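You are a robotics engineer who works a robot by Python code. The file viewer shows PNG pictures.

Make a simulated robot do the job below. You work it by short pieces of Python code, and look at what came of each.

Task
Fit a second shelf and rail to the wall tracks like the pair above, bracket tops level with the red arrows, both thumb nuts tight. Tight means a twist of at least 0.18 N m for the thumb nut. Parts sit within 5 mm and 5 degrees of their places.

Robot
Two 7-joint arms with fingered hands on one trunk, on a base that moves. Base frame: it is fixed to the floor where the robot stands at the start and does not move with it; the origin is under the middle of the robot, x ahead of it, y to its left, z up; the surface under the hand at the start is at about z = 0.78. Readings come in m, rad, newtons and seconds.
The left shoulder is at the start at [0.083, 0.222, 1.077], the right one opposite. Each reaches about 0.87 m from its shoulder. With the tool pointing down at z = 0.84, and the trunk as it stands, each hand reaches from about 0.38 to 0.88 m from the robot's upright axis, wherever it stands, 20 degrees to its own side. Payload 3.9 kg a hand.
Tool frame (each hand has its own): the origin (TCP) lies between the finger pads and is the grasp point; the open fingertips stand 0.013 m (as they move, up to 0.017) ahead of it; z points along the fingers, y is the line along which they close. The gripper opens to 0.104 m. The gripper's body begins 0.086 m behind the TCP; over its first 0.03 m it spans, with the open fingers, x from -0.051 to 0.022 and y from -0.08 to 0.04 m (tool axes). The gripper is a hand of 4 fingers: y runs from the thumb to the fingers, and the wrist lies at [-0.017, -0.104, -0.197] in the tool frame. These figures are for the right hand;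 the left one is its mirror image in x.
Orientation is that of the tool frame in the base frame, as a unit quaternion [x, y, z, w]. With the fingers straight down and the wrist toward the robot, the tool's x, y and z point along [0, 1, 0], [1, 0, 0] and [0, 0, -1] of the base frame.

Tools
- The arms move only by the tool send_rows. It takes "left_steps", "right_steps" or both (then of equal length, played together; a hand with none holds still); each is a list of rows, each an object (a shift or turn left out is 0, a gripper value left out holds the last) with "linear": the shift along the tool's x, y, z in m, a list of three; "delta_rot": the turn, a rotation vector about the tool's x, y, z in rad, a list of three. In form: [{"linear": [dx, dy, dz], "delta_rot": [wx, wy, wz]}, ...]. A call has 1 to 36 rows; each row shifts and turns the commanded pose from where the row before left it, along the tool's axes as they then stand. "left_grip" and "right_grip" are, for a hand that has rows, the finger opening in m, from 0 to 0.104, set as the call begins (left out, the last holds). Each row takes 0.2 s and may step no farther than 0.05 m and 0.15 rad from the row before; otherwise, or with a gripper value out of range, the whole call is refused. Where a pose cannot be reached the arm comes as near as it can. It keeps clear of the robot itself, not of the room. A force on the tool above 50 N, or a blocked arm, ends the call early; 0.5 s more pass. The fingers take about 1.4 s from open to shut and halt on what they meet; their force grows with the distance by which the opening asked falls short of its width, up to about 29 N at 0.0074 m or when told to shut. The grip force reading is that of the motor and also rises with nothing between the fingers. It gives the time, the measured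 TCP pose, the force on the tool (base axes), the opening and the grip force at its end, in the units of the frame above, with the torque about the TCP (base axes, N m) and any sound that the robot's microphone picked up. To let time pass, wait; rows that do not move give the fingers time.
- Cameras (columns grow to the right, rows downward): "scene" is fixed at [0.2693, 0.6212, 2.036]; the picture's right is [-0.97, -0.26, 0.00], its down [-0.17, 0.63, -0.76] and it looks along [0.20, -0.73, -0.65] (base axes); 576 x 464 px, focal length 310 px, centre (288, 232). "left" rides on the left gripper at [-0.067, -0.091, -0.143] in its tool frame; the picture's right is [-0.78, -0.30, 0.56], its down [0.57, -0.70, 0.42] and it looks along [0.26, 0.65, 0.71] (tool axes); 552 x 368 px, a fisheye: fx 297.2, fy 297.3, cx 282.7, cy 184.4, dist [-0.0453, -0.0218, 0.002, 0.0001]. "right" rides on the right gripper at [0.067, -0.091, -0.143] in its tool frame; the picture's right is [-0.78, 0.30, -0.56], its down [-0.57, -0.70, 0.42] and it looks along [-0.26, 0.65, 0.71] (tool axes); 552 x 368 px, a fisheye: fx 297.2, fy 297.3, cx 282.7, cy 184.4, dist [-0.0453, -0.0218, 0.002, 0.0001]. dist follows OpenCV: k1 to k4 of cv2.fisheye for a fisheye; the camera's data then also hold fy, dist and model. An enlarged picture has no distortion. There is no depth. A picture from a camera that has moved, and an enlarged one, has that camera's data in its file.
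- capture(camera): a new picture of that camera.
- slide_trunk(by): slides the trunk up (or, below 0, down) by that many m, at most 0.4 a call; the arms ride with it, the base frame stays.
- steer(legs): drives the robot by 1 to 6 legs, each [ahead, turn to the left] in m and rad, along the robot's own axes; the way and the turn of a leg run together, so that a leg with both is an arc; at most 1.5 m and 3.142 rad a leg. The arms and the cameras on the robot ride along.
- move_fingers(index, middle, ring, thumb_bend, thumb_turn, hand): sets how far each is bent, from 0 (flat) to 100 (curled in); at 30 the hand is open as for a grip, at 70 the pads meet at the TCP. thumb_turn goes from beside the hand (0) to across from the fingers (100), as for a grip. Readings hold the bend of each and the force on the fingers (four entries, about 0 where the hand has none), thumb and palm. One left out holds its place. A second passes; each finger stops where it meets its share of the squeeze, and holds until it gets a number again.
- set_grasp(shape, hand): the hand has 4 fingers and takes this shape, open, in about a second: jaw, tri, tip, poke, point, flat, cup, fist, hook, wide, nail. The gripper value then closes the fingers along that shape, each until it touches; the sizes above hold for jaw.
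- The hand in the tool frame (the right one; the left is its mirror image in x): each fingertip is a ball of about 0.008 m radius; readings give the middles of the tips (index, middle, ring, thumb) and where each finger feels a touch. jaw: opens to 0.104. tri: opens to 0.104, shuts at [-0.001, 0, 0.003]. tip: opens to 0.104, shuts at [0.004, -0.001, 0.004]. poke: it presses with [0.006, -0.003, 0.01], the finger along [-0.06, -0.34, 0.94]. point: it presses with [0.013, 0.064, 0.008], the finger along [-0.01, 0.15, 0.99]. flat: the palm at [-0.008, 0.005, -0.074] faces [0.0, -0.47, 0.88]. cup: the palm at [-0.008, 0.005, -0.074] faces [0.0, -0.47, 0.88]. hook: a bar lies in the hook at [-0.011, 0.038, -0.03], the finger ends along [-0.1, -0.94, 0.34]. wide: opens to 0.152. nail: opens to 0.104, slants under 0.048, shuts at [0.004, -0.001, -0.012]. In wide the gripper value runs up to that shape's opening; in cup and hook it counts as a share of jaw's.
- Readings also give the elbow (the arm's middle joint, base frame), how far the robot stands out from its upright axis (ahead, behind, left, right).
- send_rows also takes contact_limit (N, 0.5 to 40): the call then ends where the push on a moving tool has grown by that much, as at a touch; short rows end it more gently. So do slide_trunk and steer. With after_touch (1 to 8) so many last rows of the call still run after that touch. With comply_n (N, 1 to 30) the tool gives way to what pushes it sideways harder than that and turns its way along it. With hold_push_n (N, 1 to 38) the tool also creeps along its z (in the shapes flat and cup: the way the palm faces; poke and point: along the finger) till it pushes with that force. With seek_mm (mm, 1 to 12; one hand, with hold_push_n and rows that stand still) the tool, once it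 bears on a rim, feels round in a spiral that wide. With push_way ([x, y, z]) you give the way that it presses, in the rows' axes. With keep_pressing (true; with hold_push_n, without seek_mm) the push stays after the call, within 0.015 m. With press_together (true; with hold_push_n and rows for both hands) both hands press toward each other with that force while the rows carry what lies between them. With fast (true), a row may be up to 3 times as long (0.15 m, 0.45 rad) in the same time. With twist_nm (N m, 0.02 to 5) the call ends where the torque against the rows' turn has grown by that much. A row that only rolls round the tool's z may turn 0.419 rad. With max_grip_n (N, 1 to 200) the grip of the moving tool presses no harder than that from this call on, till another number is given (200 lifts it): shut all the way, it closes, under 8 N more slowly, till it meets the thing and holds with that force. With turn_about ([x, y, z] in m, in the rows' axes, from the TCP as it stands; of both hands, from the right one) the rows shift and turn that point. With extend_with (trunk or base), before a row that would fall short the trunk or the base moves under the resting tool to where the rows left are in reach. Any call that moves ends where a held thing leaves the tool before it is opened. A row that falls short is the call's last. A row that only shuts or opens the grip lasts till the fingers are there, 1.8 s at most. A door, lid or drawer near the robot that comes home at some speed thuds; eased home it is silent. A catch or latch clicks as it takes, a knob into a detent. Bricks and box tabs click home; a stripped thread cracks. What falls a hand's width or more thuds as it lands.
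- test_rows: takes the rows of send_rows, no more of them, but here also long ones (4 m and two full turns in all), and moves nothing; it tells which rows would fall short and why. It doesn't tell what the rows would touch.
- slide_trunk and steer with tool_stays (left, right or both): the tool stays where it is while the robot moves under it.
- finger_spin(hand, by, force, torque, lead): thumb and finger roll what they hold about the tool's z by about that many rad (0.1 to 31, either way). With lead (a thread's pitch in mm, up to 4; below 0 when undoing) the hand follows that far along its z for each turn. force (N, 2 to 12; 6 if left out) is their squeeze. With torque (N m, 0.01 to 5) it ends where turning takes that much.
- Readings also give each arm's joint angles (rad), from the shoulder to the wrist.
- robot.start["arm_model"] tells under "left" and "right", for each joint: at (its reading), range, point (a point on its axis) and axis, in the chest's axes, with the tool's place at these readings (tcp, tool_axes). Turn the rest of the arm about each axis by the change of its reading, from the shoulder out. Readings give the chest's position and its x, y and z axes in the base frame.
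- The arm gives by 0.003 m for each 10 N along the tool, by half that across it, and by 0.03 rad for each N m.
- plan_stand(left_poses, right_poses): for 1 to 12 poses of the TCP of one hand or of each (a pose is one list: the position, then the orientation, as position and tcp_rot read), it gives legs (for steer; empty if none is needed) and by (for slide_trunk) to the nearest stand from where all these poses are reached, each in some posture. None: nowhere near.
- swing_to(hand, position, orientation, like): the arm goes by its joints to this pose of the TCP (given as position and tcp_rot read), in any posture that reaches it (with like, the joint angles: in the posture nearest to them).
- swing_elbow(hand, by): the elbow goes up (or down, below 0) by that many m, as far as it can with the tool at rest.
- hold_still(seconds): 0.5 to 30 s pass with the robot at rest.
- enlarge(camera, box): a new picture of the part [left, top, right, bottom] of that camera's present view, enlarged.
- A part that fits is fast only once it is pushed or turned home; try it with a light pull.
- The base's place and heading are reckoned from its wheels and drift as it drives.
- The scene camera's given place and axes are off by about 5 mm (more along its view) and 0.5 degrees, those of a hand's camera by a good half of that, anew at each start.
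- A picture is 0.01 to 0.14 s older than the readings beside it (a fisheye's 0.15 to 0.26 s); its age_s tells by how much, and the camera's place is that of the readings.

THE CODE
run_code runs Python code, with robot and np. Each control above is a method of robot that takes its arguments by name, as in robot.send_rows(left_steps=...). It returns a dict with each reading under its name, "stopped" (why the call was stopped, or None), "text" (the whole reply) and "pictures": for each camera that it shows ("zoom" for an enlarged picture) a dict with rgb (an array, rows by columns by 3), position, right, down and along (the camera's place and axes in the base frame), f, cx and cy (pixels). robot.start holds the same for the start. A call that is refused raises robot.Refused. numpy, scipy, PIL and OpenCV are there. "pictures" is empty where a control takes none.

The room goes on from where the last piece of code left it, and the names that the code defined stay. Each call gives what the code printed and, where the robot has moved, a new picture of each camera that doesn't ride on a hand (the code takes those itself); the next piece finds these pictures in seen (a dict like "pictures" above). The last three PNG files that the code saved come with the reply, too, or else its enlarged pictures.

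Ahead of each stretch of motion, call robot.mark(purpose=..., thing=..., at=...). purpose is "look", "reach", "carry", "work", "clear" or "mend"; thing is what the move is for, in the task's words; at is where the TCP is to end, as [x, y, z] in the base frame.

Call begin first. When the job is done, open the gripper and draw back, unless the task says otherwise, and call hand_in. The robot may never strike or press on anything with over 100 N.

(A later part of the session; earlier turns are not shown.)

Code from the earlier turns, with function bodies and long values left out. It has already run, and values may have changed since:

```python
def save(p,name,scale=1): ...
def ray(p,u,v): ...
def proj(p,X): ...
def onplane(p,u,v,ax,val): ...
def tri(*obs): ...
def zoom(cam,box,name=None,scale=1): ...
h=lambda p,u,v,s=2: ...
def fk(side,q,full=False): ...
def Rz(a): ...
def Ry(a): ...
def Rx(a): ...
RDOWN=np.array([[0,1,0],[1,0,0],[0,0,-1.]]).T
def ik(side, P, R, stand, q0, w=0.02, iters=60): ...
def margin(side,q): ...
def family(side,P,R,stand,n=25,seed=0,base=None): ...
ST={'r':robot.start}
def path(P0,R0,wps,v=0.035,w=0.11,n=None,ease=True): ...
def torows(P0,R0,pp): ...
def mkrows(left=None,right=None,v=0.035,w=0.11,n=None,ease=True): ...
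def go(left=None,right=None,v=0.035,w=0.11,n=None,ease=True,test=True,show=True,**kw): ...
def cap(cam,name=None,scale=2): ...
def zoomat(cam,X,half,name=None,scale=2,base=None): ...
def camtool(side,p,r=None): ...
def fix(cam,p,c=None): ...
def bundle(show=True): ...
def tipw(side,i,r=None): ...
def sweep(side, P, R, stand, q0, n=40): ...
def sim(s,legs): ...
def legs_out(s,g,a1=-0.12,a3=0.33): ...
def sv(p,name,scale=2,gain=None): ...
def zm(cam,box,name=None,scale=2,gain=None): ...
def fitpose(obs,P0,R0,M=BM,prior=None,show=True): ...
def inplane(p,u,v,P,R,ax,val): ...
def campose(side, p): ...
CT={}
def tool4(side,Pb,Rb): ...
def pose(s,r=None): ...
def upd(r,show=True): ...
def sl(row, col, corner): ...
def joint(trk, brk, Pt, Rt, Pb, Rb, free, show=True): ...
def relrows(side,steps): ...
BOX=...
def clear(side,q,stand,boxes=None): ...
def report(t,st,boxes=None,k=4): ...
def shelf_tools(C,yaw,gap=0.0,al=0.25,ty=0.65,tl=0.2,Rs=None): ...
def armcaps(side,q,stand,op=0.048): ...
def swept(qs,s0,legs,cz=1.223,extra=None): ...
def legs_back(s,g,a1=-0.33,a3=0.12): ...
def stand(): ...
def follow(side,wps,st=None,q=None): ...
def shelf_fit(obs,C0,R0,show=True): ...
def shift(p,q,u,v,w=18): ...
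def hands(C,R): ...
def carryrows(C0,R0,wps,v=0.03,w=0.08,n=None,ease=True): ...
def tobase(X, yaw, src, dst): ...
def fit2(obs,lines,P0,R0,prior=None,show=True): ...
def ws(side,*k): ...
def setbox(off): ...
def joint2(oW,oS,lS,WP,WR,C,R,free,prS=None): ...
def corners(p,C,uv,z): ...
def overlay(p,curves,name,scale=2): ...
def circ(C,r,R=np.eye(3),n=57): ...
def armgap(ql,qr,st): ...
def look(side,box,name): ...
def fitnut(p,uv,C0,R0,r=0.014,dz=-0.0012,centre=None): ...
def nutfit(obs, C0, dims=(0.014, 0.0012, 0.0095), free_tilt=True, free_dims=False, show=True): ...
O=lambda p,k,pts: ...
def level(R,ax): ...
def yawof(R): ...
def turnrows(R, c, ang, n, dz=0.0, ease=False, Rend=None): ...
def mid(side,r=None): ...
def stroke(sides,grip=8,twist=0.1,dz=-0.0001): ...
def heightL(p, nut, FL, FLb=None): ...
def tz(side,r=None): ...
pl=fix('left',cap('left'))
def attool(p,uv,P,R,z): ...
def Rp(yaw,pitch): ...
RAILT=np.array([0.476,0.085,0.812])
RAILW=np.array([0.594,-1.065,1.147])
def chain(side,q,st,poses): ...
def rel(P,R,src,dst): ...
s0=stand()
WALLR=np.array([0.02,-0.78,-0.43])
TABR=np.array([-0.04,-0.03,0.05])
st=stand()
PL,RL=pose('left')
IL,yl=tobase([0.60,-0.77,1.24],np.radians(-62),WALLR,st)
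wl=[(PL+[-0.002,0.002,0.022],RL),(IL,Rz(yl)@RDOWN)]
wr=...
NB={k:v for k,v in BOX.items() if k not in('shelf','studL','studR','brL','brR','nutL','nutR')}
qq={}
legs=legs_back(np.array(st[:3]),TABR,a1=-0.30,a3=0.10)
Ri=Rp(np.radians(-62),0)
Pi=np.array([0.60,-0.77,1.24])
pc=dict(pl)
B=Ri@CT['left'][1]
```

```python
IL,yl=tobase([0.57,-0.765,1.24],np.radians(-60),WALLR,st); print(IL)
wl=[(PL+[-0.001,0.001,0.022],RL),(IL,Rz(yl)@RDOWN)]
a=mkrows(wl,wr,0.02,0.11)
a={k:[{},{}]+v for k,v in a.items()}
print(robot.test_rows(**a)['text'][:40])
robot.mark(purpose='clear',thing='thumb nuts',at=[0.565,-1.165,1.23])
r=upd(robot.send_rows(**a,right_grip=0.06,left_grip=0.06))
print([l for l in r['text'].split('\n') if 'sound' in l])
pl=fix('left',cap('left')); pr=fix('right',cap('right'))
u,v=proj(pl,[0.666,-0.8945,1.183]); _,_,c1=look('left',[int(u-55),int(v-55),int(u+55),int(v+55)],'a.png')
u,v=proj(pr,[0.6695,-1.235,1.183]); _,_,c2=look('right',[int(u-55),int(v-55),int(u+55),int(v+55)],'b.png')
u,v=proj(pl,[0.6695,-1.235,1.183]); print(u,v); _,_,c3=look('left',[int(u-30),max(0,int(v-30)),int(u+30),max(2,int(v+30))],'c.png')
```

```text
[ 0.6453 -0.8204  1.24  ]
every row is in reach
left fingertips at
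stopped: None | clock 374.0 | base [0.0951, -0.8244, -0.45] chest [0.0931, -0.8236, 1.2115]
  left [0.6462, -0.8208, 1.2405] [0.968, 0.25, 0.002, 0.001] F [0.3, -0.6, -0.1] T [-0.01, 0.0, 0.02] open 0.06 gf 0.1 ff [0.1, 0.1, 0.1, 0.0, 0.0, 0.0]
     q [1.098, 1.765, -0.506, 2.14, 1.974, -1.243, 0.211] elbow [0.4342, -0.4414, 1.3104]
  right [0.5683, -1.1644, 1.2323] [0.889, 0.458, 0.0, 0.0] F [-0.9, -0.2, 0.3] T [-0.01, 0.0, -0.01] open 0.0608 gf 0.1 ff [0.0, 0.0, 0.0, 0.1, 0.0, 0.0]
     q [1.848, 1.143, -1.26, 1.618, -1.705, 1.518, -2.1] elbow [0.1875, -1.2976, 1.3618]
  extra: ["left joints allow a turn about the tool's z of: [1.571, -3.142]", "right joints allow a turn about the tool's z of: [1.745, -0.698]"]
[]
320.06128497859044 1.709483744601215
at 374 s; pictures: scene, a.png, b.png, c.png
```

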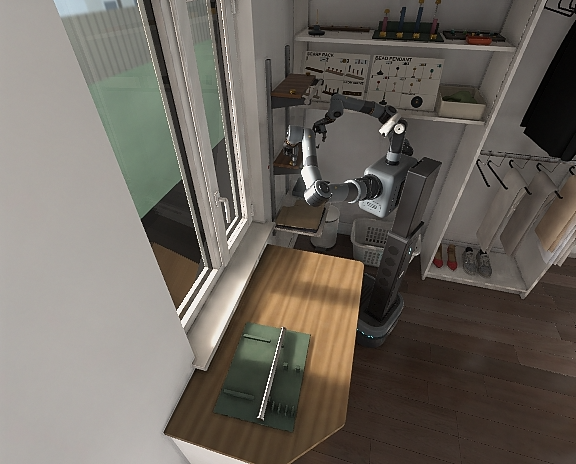

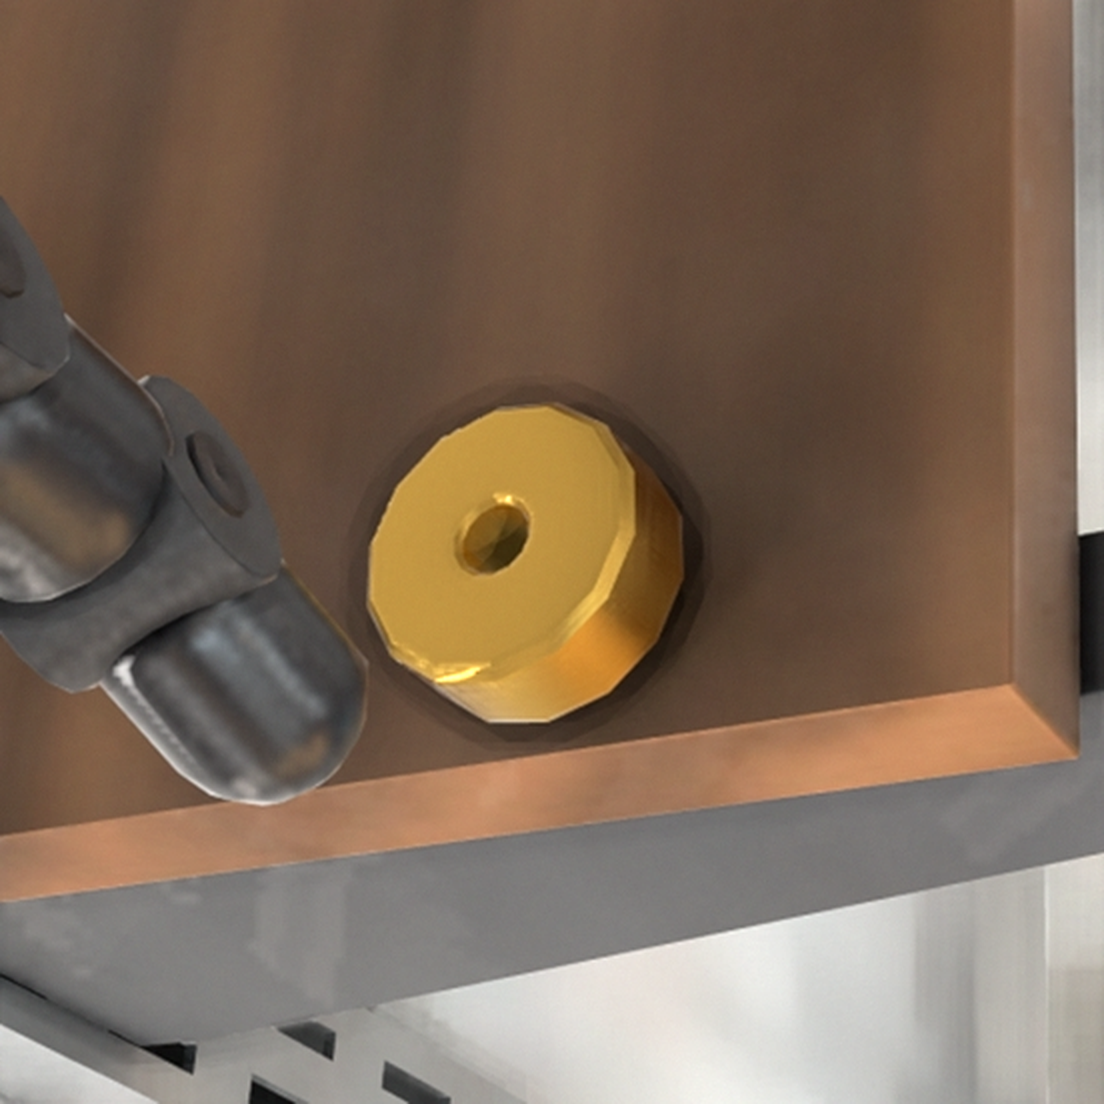

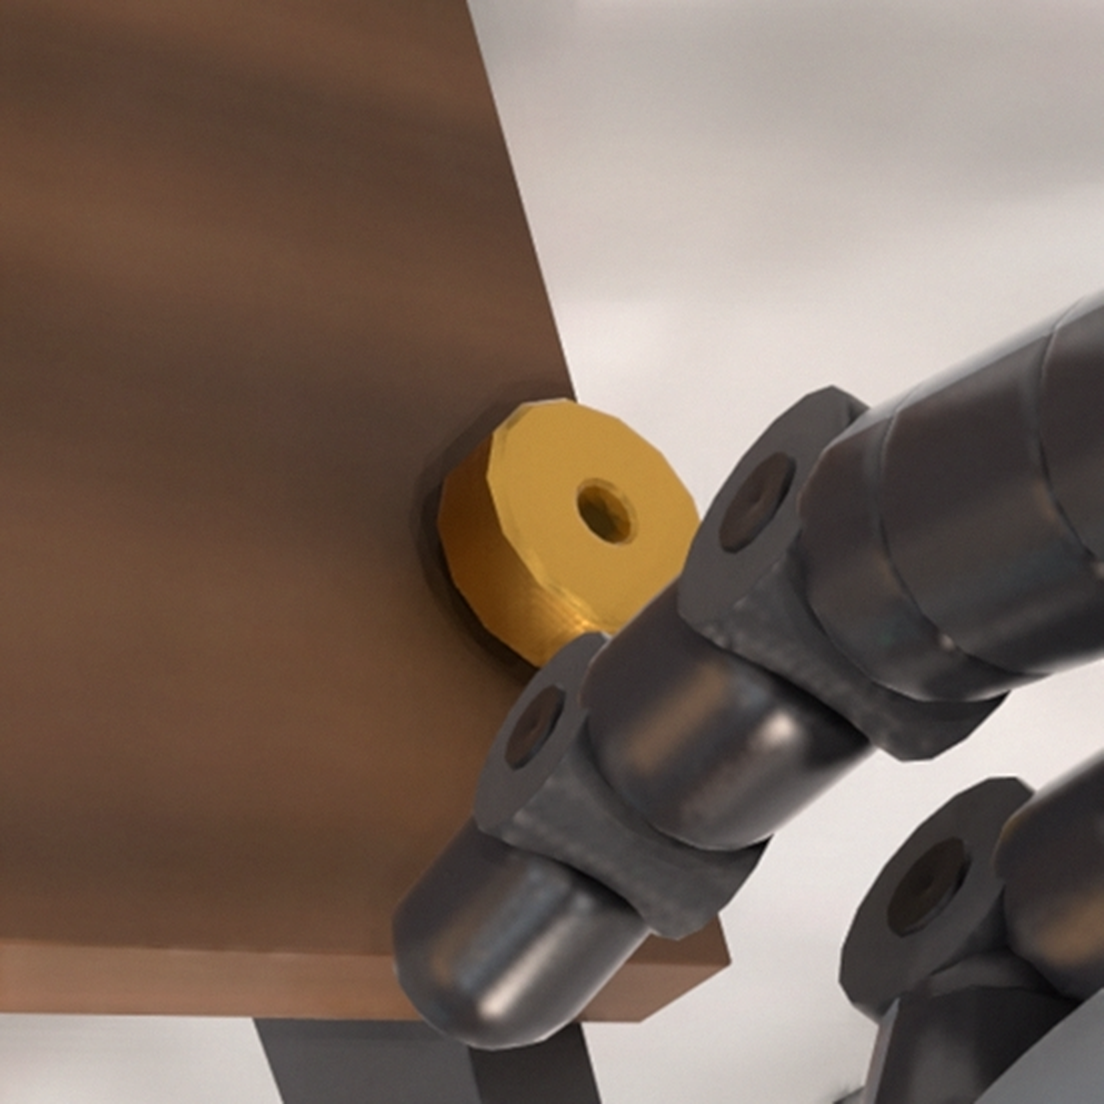

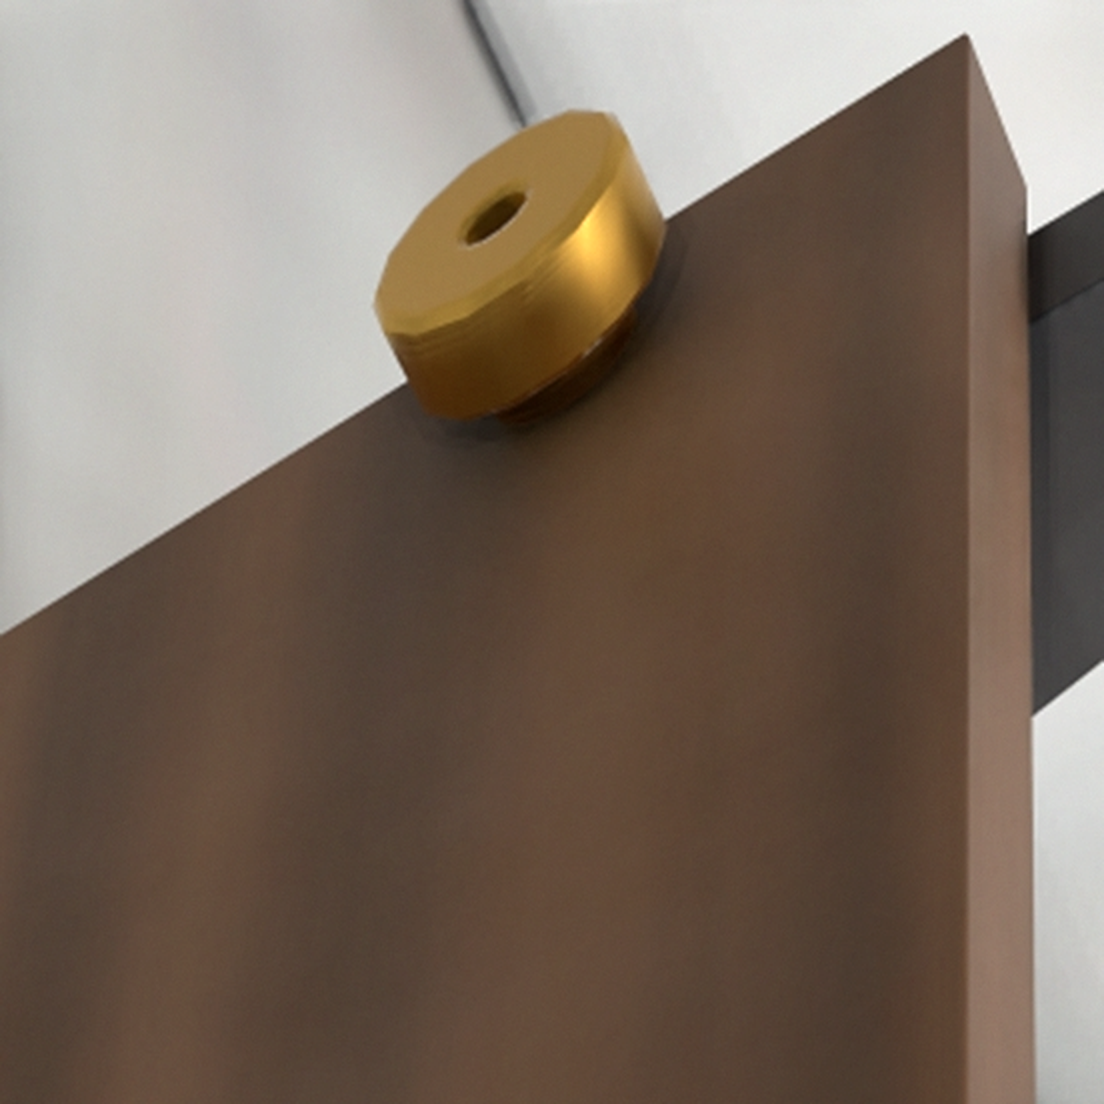

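```python
st=stand(); qs={s:np.array(ST['r'][s+'_joint angles']) for s in ('left','right')}
legs=legs_back(np.array(st[:3]),TABR,a1=-0.30,a3=0.10); sw=swept(qs,st[:3],legs,cz=st[3]); print(legs,sw)
if sw[0][0]>0.022:
    robot.mark(purpose='reach',thing='rail',at=[0.476,0.085,0.812])
    r=upd(robot.steer(legs=legs))
    if r['stopped'] is None: r=upd(robot.set_grasp(shape='jaw',hand='right'),False)
    pl=fix('left',cap('left','a.png')); pr=fix('right',cap('right','b.png'))
```

```text
[[-0.3, -1.0525], [-0.6186, 0.0], [0.1, 1.5525]] [(0.034, ('left', 'tips', 'nutL')), (0.036, ('right', 'elbow', 'closet')), (0.04, ('left', 'barrel', 'upBrL')), (0.041, ('right', 'tips', 'shelf')), (0.042, ('left', 'tips', 'studL'))]
stopped: None | clock 384.0 | base [-0.0416, -0.0436, 0.073] chest [-0.0429, -0.0401, 1.2127]
  left [0.4334, 0.2387, 1.2404] [0.87, 0.492, -0.001, 0.002] F [-0.4, -0.4, 0.3] T [0.01, 0.0, -0.02] open 0.06 gf 0.0 ff [0.0, 0.1, 0.1, 0.0, 0.1, 0.0]
     q [1.1, 1.758, -0.506, 2.133, 1.972, -1.251, 0.213] elbow [0.0609, 0.4638, 1.3093]
  right [0.5383, -0.0993, 1.2311] [0.739, 0.673, 0.0, 0.001] F [-0.7, 0.7, -0.5] T [-0.01, 0.02, -0.02] open 0.0608 gf 0.0 ff [0.0, 0.0, 0.0, 0.0, 0.0, 0.0]
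     q [1.847, 1.141, -1.26, 1.616, -1.707, 1.518, -2.098] elbow [0.2765, -0.402, 1.3617]
at 385 s; pictures: scene, a.png, b.png
```

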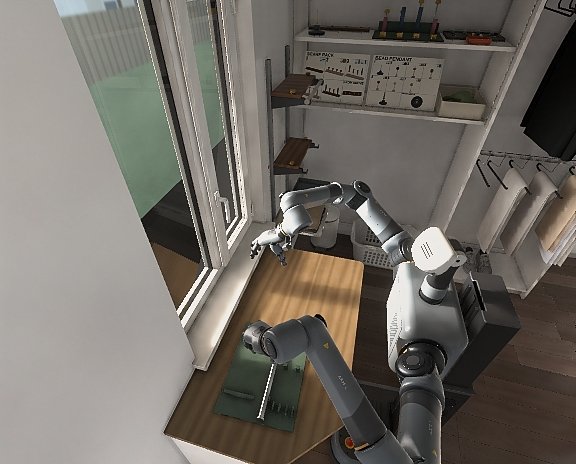

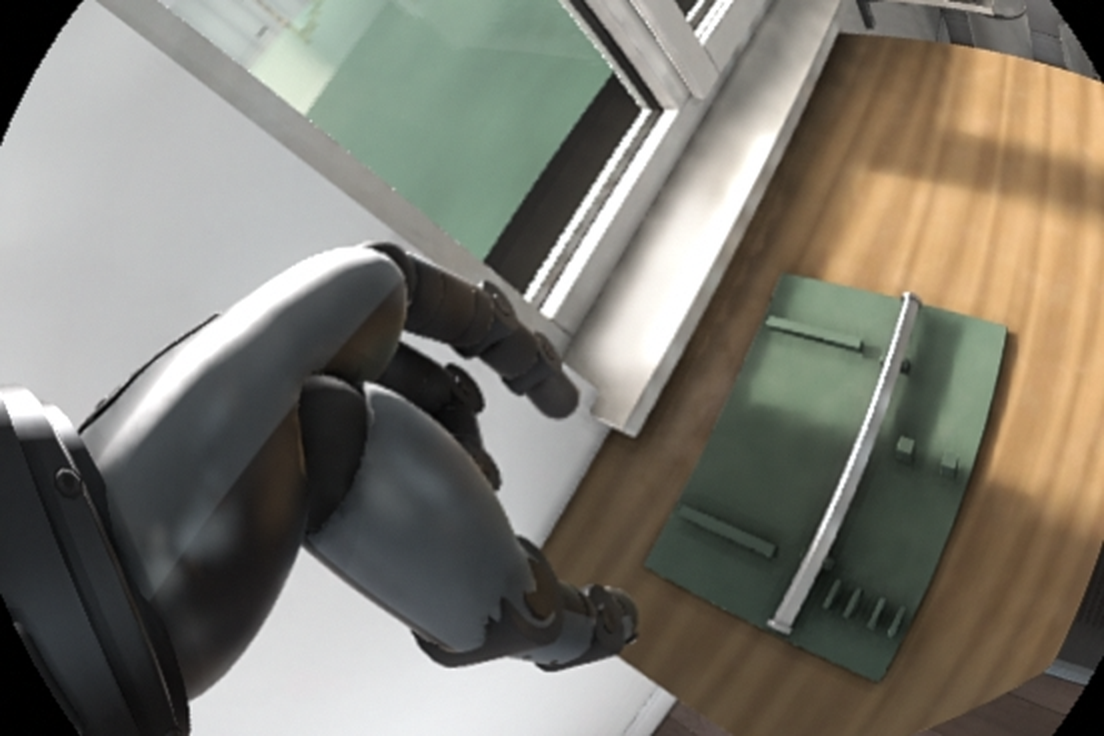

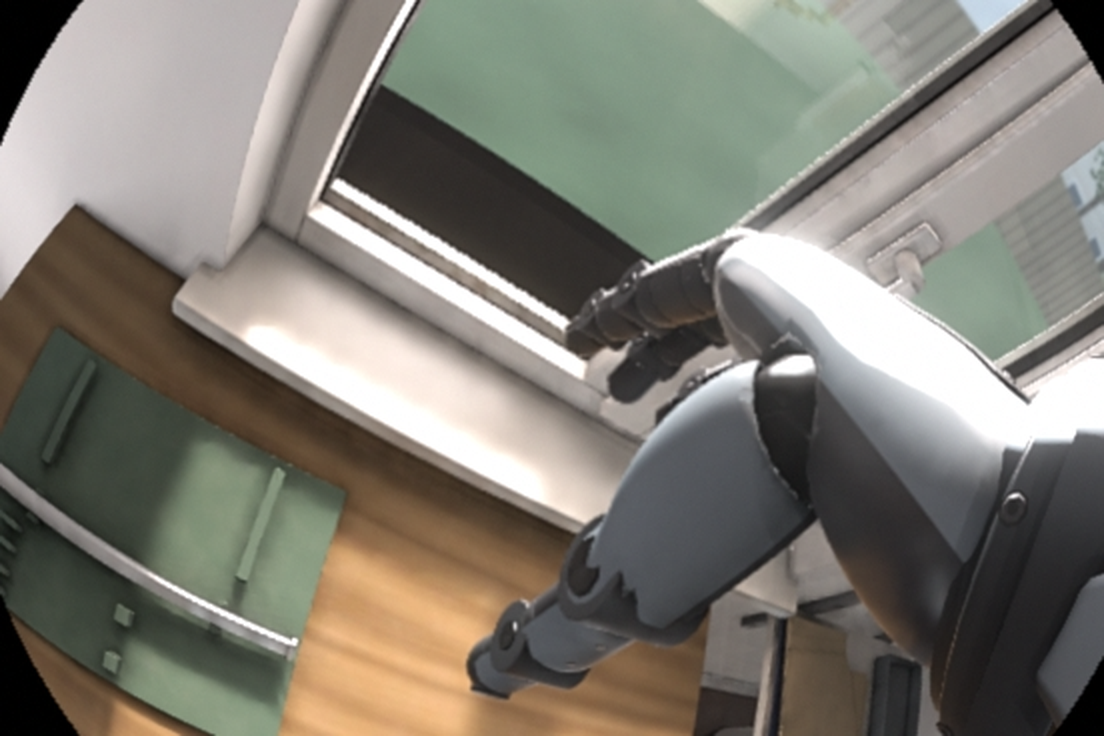

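```python
_,_,e1=look('left',[430,125,480,195],'a.png')
_,_,e2=look('left',[365,265,435,335],'b.png')
_,_,e3=look('right',[95,285,165,355],'c.png')
```

```text
at 385 s; pictures: a.png, b.png, c.png
```

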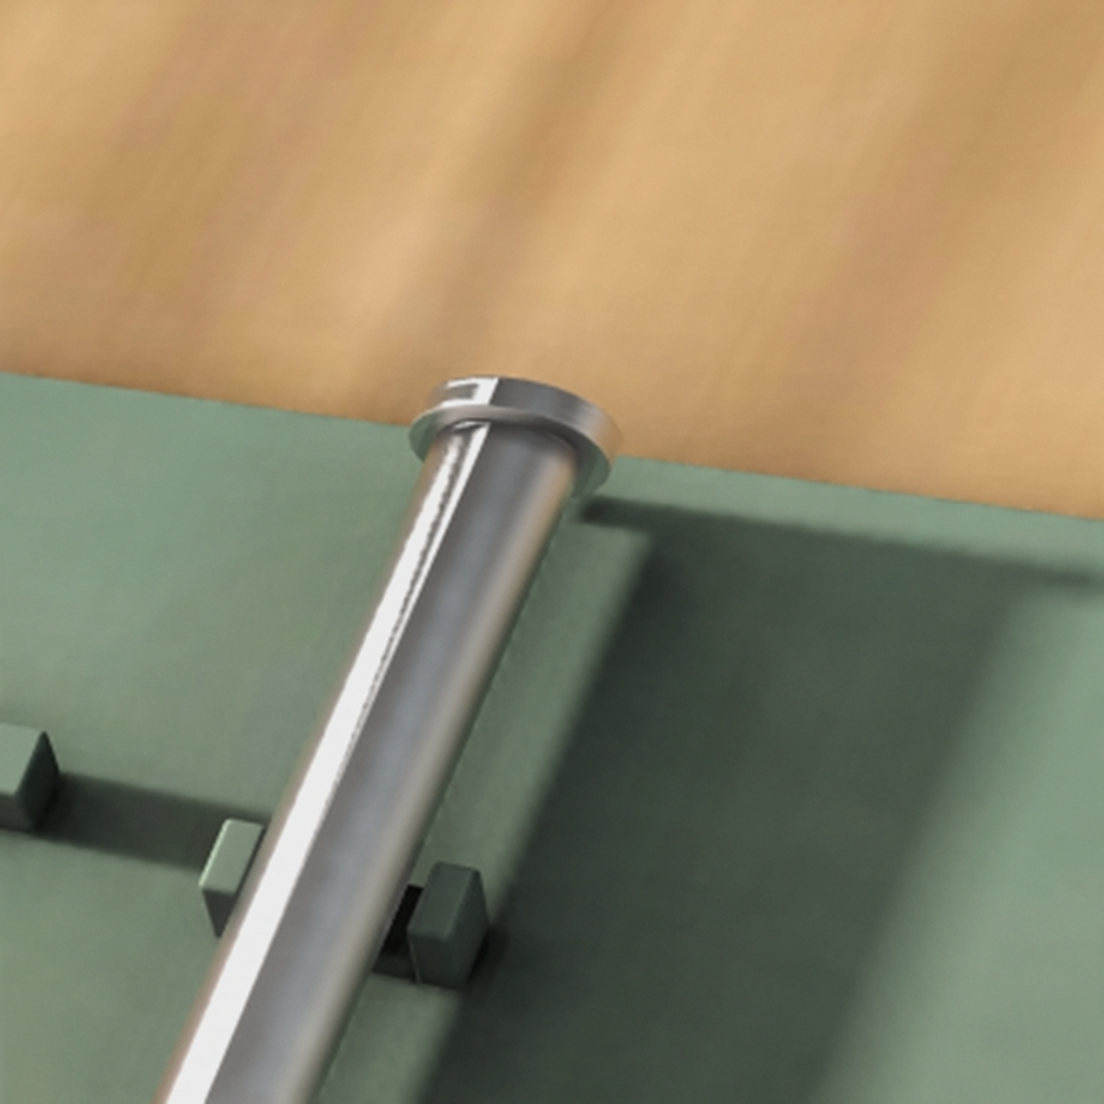

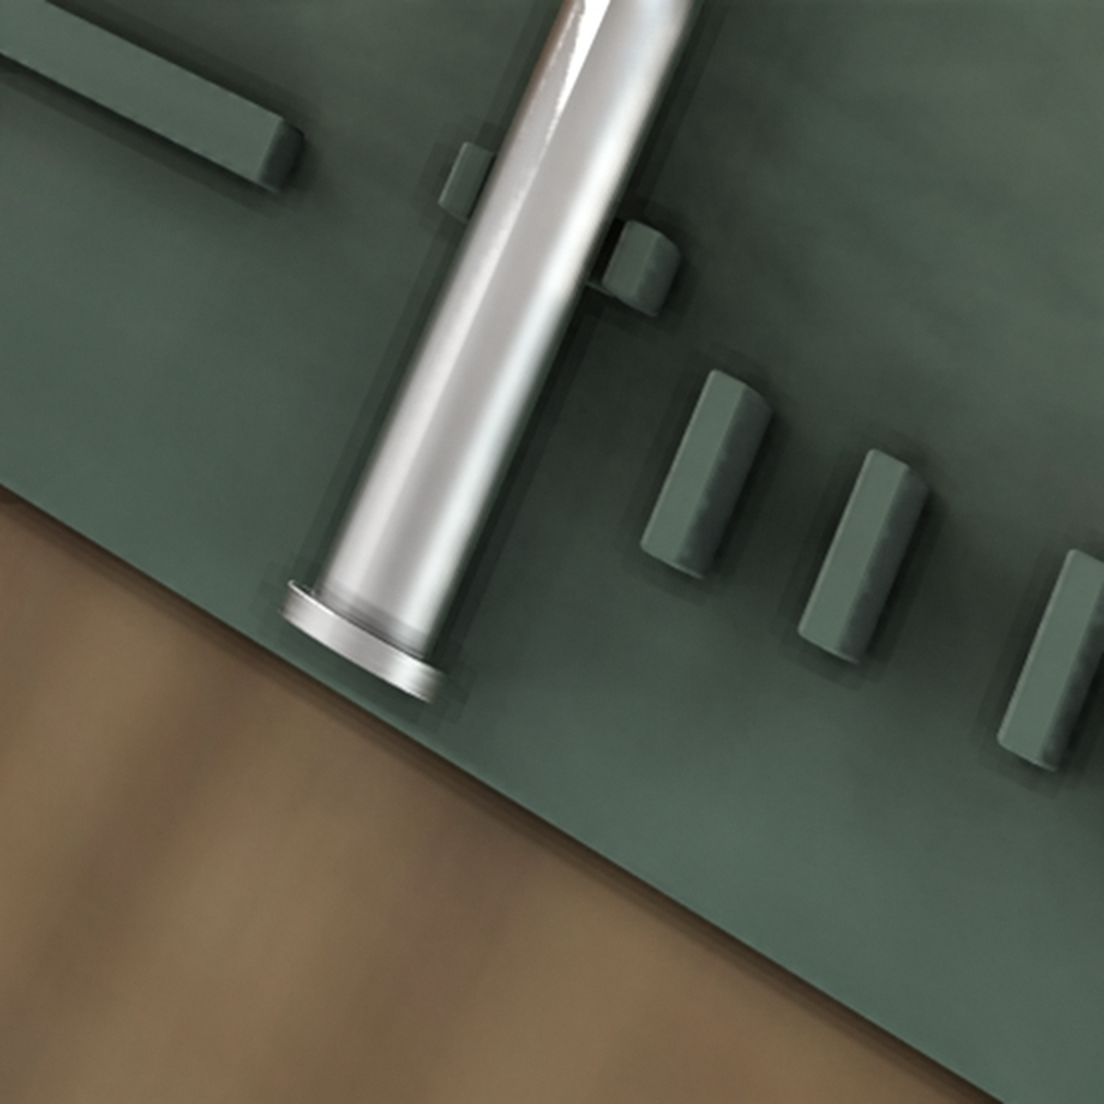

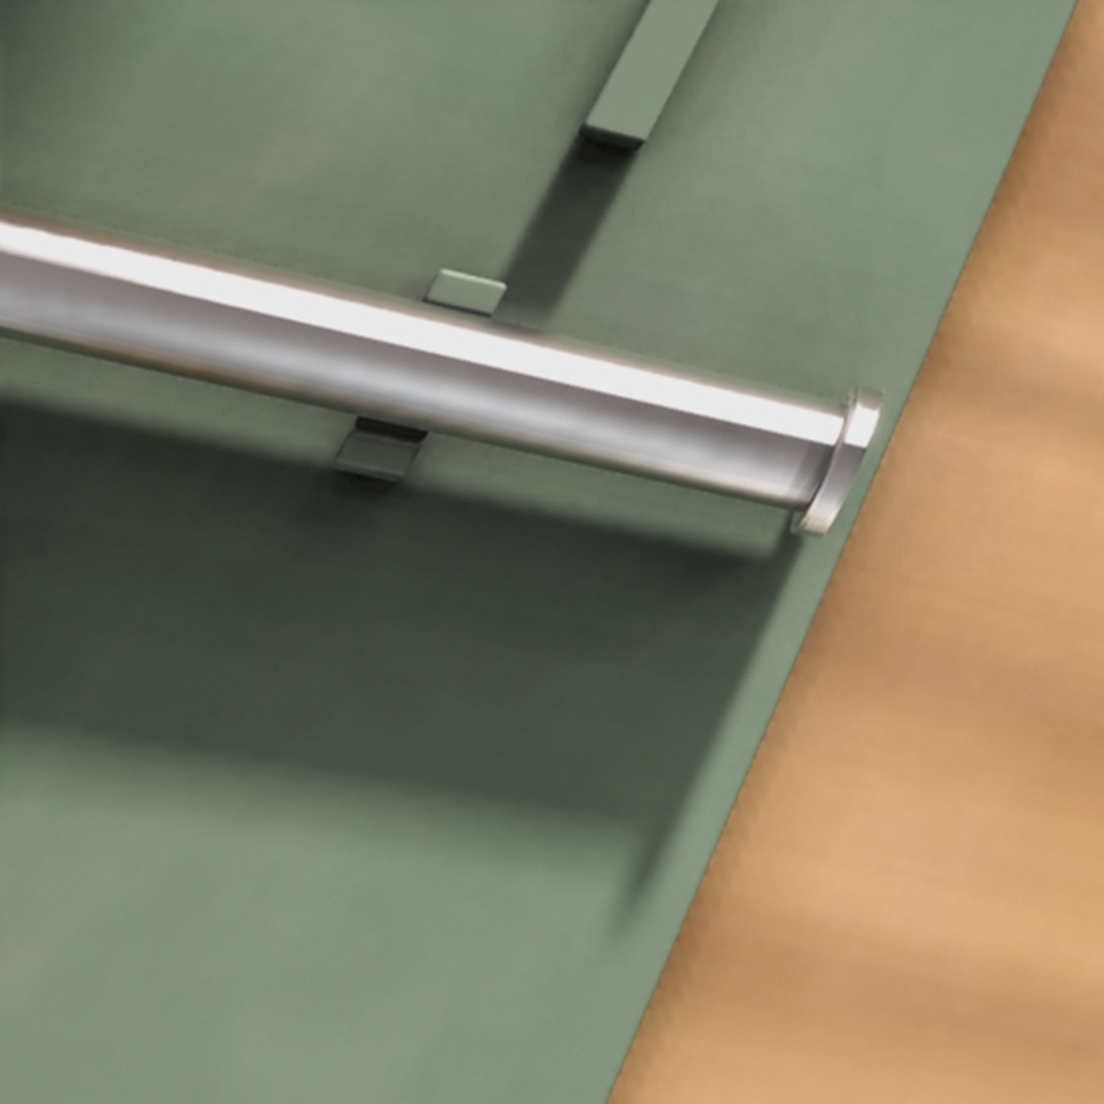

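```python
print('right cap inner centre',tri(h(e1,510,454),h(e3,823,461)))
print('cradle block corner',tri(h(e1,229,819),h(e3,505,283)),tri(h(e1,443,939),h(e3,335,466)))
for z in (0.805,0.808,0.811):
    Rr_=onplane(*h(e1,510,454),2,z); Rr2=onplane(*h(e3,823,461),2,z); Ll=onplane(*h(e2,368,627),2,z); Lo=onplane(*h(e2,355,656),2,z)
    d=Ll-Rr_; print(z,Rr_.round(4),Rr2.round(4),Ll.round(4),'inner len',np.linalg.norm(d).round(4),'yaw',round(-np.arctan2(d[0],d[1]),4),'mid',((Ll+Rr_)/2).round(4),'cap thick',np.linalg.norm(Lo-Ll).round(4))
def width(p,a,b,X):
    o,d1=ray(*h(p,*a)); _,d2=ray(*h(p,*b)); return round(float(np.linalg.norm(X-o)*np.linalg.norm(d1-d2)),4)
print('dia',width(e2,(316,588),(426,655),Ll),'cap',width(e2,(283,598),(438,690),Ll))
```

```text
right cap inner centre (array([ 0.4845, -0.094 ,  0.8069]), [0.0009, 0.0009])
cradle block corner (array([ 0.4955, -0.0268,  0.8063]), [0.0014, 0.0014]) (array([ 0.4628, -0.0182,  0.8056]), [0.0005, 0.0005])
0.805 [ 0.4842 -0.0955  0.805 ] [ 0.4854 -0.0938  0.805 ] [0.458 0.269 0.805] inner len 0.3655 yaw 0.0716 mid [0.4711 0.0867 0.805 ] cap thick 0.005
0.808 [ 0.4834 -0.0938  0.808 ] [ 0.4853 -0.0935  0.808 ] [0.4573 0.2688 0.808 ] inner len 0.3636 yaw 0.0716 mid [0.4704 0.0875 0.808 ] cap thick 0.005
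0.811 [ 0.4825 -0.0922  0.811 ] [ 0.4851 -0.0931  0.811 ] [0.4566 0.2686 0.811 ] inner len 0.3616 yaw 0.0716 mid [0.4696 0.0882 0.811 ] cap thick 0.005
dia 0.0178 cap 0.0249
at 385 s; pictures: none, as the robot has not moved
```

```python
RM=np.array([0.471,0.087,0.806]); Rg=Rp(0.0716,0); GT=RM-Rg@np.array([-0.005,-0.0005,0.003]); print(GT)
w=[(np.array([0.49,0.045,0.99]),Rg),(GT+[0,0,0.04],Rg)]
st=stand(); q=np.array(ST['r']['right_joint angles']); ql=np.array(ST['r']['left_joint angles']); g=[]
for P,R in path(*pose('right'),w,0.03,0.1):
    q,e,W=ik('right',P,R,st,q); g.append(armgap(ql,q,st)[0])
print(min(g),q.round(2))
r=go(right=w,v=0.038,right_grip=0.036)
print(r['right_fingertips'])
Pr,Rr,g1=look('right',[130,130,370,368],'a.png')
pl=fix('left',cap('left')); u,v=proj(pl,RM); _,_,g2=look('left',[int(u-45),int(v-45),int(u+45),int(v+45)],'b.png')
```

```text
[0.4711 0.092  0.809 ]
0.107 [ 1.47  0.39 -1.61  1.49 -2.31  1.19 -1.49]
stopped: None | clock 388.6 | base [-0.0417, -0.0436, 0.073] chest [-0.0453, -0.0391, 1.2187]
  left [0.4335, 0.2388, 1.2403] [0.871, 0.491, 0.0, 0.001] F [0.1, -0.5, 0.2] T [-0.04, 0.01, -0.01] open 0.06 gf 0.0 ff [0.0, 0.0, 0.0, 0.0, 0.0, 0.0]
     q [1.1, 1.773, -0.529, 2.149, 1.972, -1.223, 0.208] elbow [0.0592, 0.4611, 1.3199]
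  right [0.4706, 0.0933, 0.8491] [0.68, 0.733, 0.0, 0.001] F [-0.8, -0.1, -0.8] T [-0.03, 0.02, -0.01] open 0.034 gf 0.1 ff [0.0, 0.0, 0.1, 0.1, 0.0, 0.0]
     q [1.457, 0.389, -1.613, 1.482, -2.323, 1.178, -1.492] elbow [0.3488, -0.2348, 1.2016]
  extra: ["right joints allow a turn about the tool's z of: [1.571, -0.873]"]
[[0.0092, 0.0258, 0.0038], [-0.0109, 0.0259, 0.0038], [-0.0324, 0.0253, -0.0002], [0.0005, -0.0265, 0.0027]]
at 389 s; pictures: scene, a.png, b.png
```

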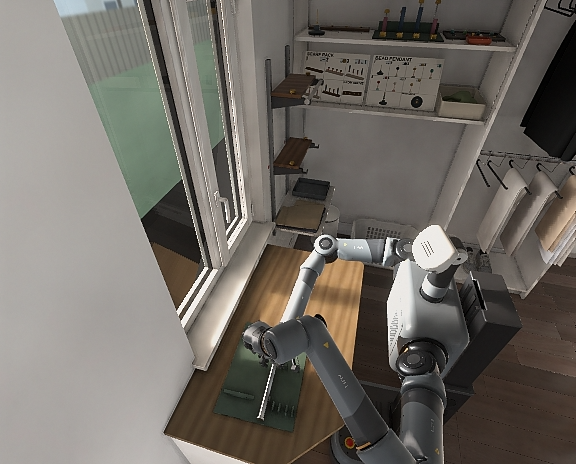

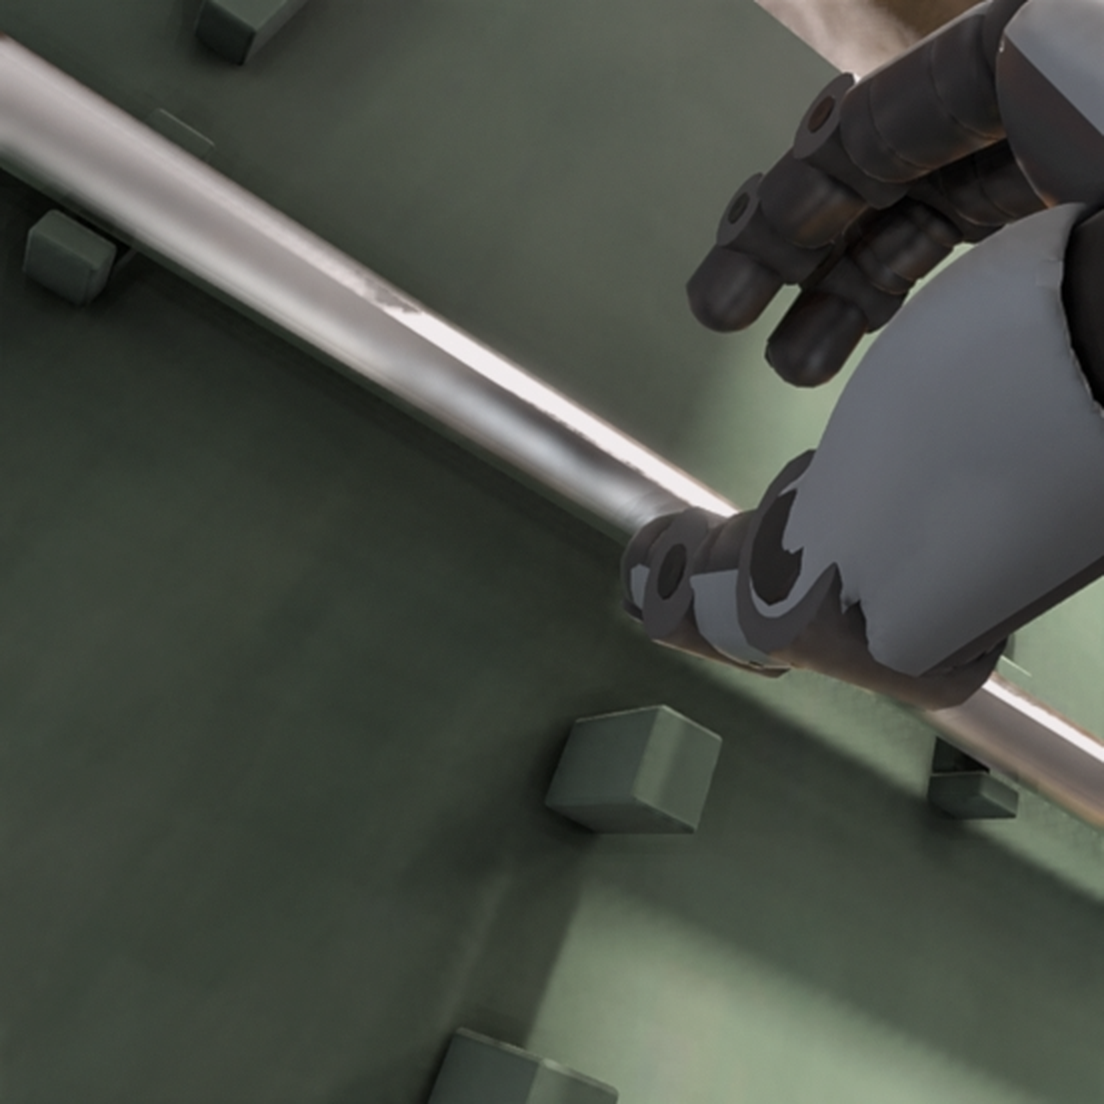

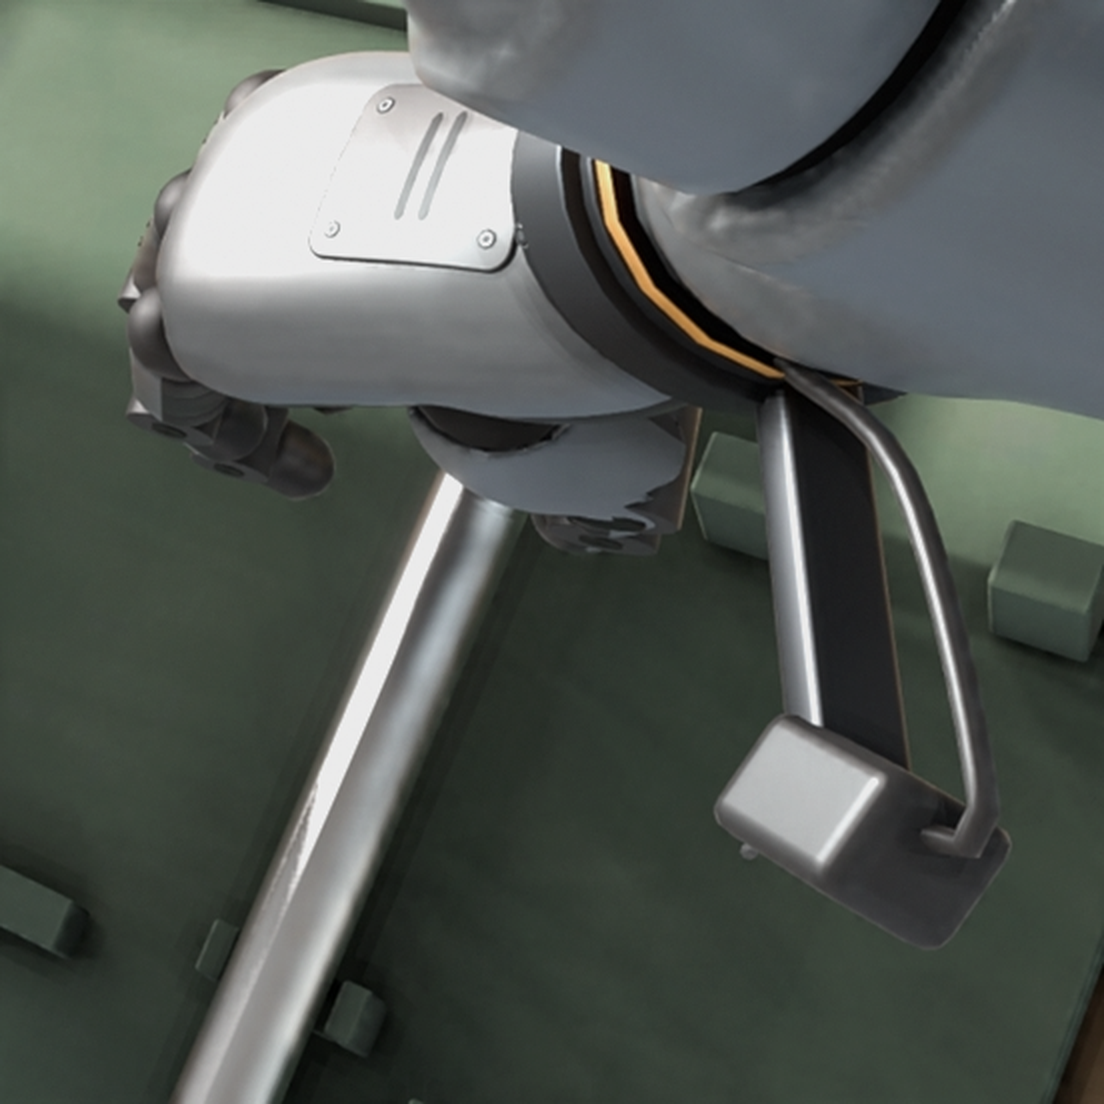

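```python
def axisplane(p,e1,e2):
    # plane through the camera and the axis of a cylinder, from two silhouette lines (each two pixels)
    ns=[]
    for a,b in (e1,e2):
        o,d1=ray(*h(p,*a)); _,d2=ray(*h(p,*b)); n=np.cross(d1,d2); ns.append(n/np.linalg.norm(n))
    if ns[0]@ns[1]<0: ns[1]=-ns[1]
    n=ns[0]+ns[1]; n/=np.linalg.norm(n); dirv=np.cross(ns[0],ns[1]); half=np.arcsin(np.linalg.norm(dirv))/2
    return o,n,dirv/np.linalg.norm(dirv),half
o,n,dv,hf=axisplane(g1,((0,34),(1104,745)),((0,165),(1104,827)))
print('dir',dv.round(3),'dist for r=9mm',0.009/np.sin(hf))
for z in (0.804,0.806,0.808):
    pts=[]
    for y in (0.2,0.087,-0.03):
        x=o[0]-(n[1]*(y-o[1])+n[2]*(z-o[2]))/n[0]; pts.append(Rr.T@(np.array([x,y,z])-Pr))
    print(z,np.round(pts,4).tolist(),'dist',np.hypot(*(pts[1]-Rr.T@(o-Pr))[1:]).round(4))
b0=onplane(*h(g1,576,722),2,0.787); b1_=onplane(*h(g1,546,803),2,0.787); print('block foot',(Rr.T@(b0-Pr)).round(4),(Rr.T@(b1_-Pr)).round(4))
o2,d2=ray(*h(g1,665,705)); t=((b0-o2)[:2]@d2[:2])/(d2[:2]@d2[:2]); print('block top',(o2+t*d2).round(4))
```

```text
dir [-0.11   0.991  0.072] dist for r=9mm 0.20810659865394016
0.804 [[0.1068, 0.002, 0.0434], [-0.0065, 0.0022, 0.0436], [-0.1238, 0.0023, 0.0439]] dist 0.2085
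0.806 [[0.1069, 0.001, 0.0414], [-0.0064, 0.0012, 0.0416], [-0.1237, 0.0013, 0.0419]] dist 0.2062
0.808 [[0.107, -0.0, 0.0394], [-0.0063, 0.0002, 0.0396], [-0.1237, 0.0004, 0.0399]] dist 0.204
block foot [-0.0183 -0.0372  0.0606] [-0.0185 -0.0521  0.0606]
block top [0.4345 0.0724 0.8212]
at 389 s; pictures: none, as the robot has not moved
```

```python
r=upd(robot.send_rows(right_steps=[{'linear':[0,0,z]} for z in (0.006,0.008,0.008,0.008,0.006,0.004)],contact_limit=4))
if r['stopped'] is None:
    r=upd(robot.send_rows(right_steps=[{}],right_grip=0.0,max_grip_n=22)); print(r['right_fingertips'],r['right_touch'])
Pr,Rr,g1=look('right',[130,130,370,368],'a.png')
```

```text
stopped: None | clock 390.6 | base [-0.0417, -0.0436, 0.073] chest [-0.0454, -0.039, 1.2187]
  left [0.4335, 0.239, 1.2403] [0.871, 0.491, 0.0, 0.001] F [-0.5, -0.4, -0.3] T [-0.02, 0.02, 0.05] open 0.06 gf 0.2 ff [0.0, 0.0, 0.0, 0.0, 0.0, 0.0]
     q [1.1, 1.773, -0.529, 2.149, 1.972, -1.223, 0.208] elbow [0.0592, 0.4611, 1.3199]
  right [0.4706, 0.0952, 0.8098] [0.68, 0.733, 0.0, 0.001] F [-0.7, 0.3, -0.5] T [0.0, -0.03, -0.01] open 0.034 gf 0.0 ff [0.0, 0.0, 0.0, 0.0, 0.0, 0.0]
     q [1.401, 0.333, -1.653, 1.4, -2.377, 1.127, -1.471] elbow [0.3457, -0.2263, 1.1818]
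  extra: ["right joints allow a turn about the tool's z of: [1.396, -0.873]"]
stopped: None | clock 392.6 | base [-0.0417, -0.0437, 0.073] chest [-0.0458, -0.0393, 1.2187]
  left [0.4331, 0.2387, 1.2405] [0.871, 0.491, 0.0, 0.001] F [-0.4, 0.0, 0.0] T [-0.04, 0.02, 0.0] open 0.06 gf 0.0 ff [0.1, 0.0, 0.0, 0.1, 0.0, 0.0]
     q [1.1, 1.775, -0.529, 2.149, 1.972, -1.223, 0.208] elbow [0.0592, 0.4611, 1.3199]
  right [0.4708, 0.0951, 0.8103] [0.679, 0.734, 0.0, 0.0] F [-1.1, -0.7, 1.4] T [-0.04, 0.02, 0.08] open 0.0113 gf 22.2 ff [10.3, 7.3, 3.2, 0.0, 22.2, 0.0]
     q [1.401, 0.332, -1.651, 1.398, -2.375, 1.126, -1.475] elbow [0.3457, -0.2263, 1.1818]
  extra: ["right joints allow a turn about the tool's z of: [1.396, -0.873]"]
[[0.0082, 0.0134, 0.0037], [-0.0106, 0.0127, 0.0034], [-0.0306, 0.0133, 0.0009], [0.0004, -0.016, 0.0028]] [[0.0083, 0.0086, 0.0038], [-0.0114, 0.0073, 0.0038], [-0.0303, 0.0073, 0.0012], [0.0004, -0.0111, 0.0028]]
at 393 s; pictures: scene, a.png
```

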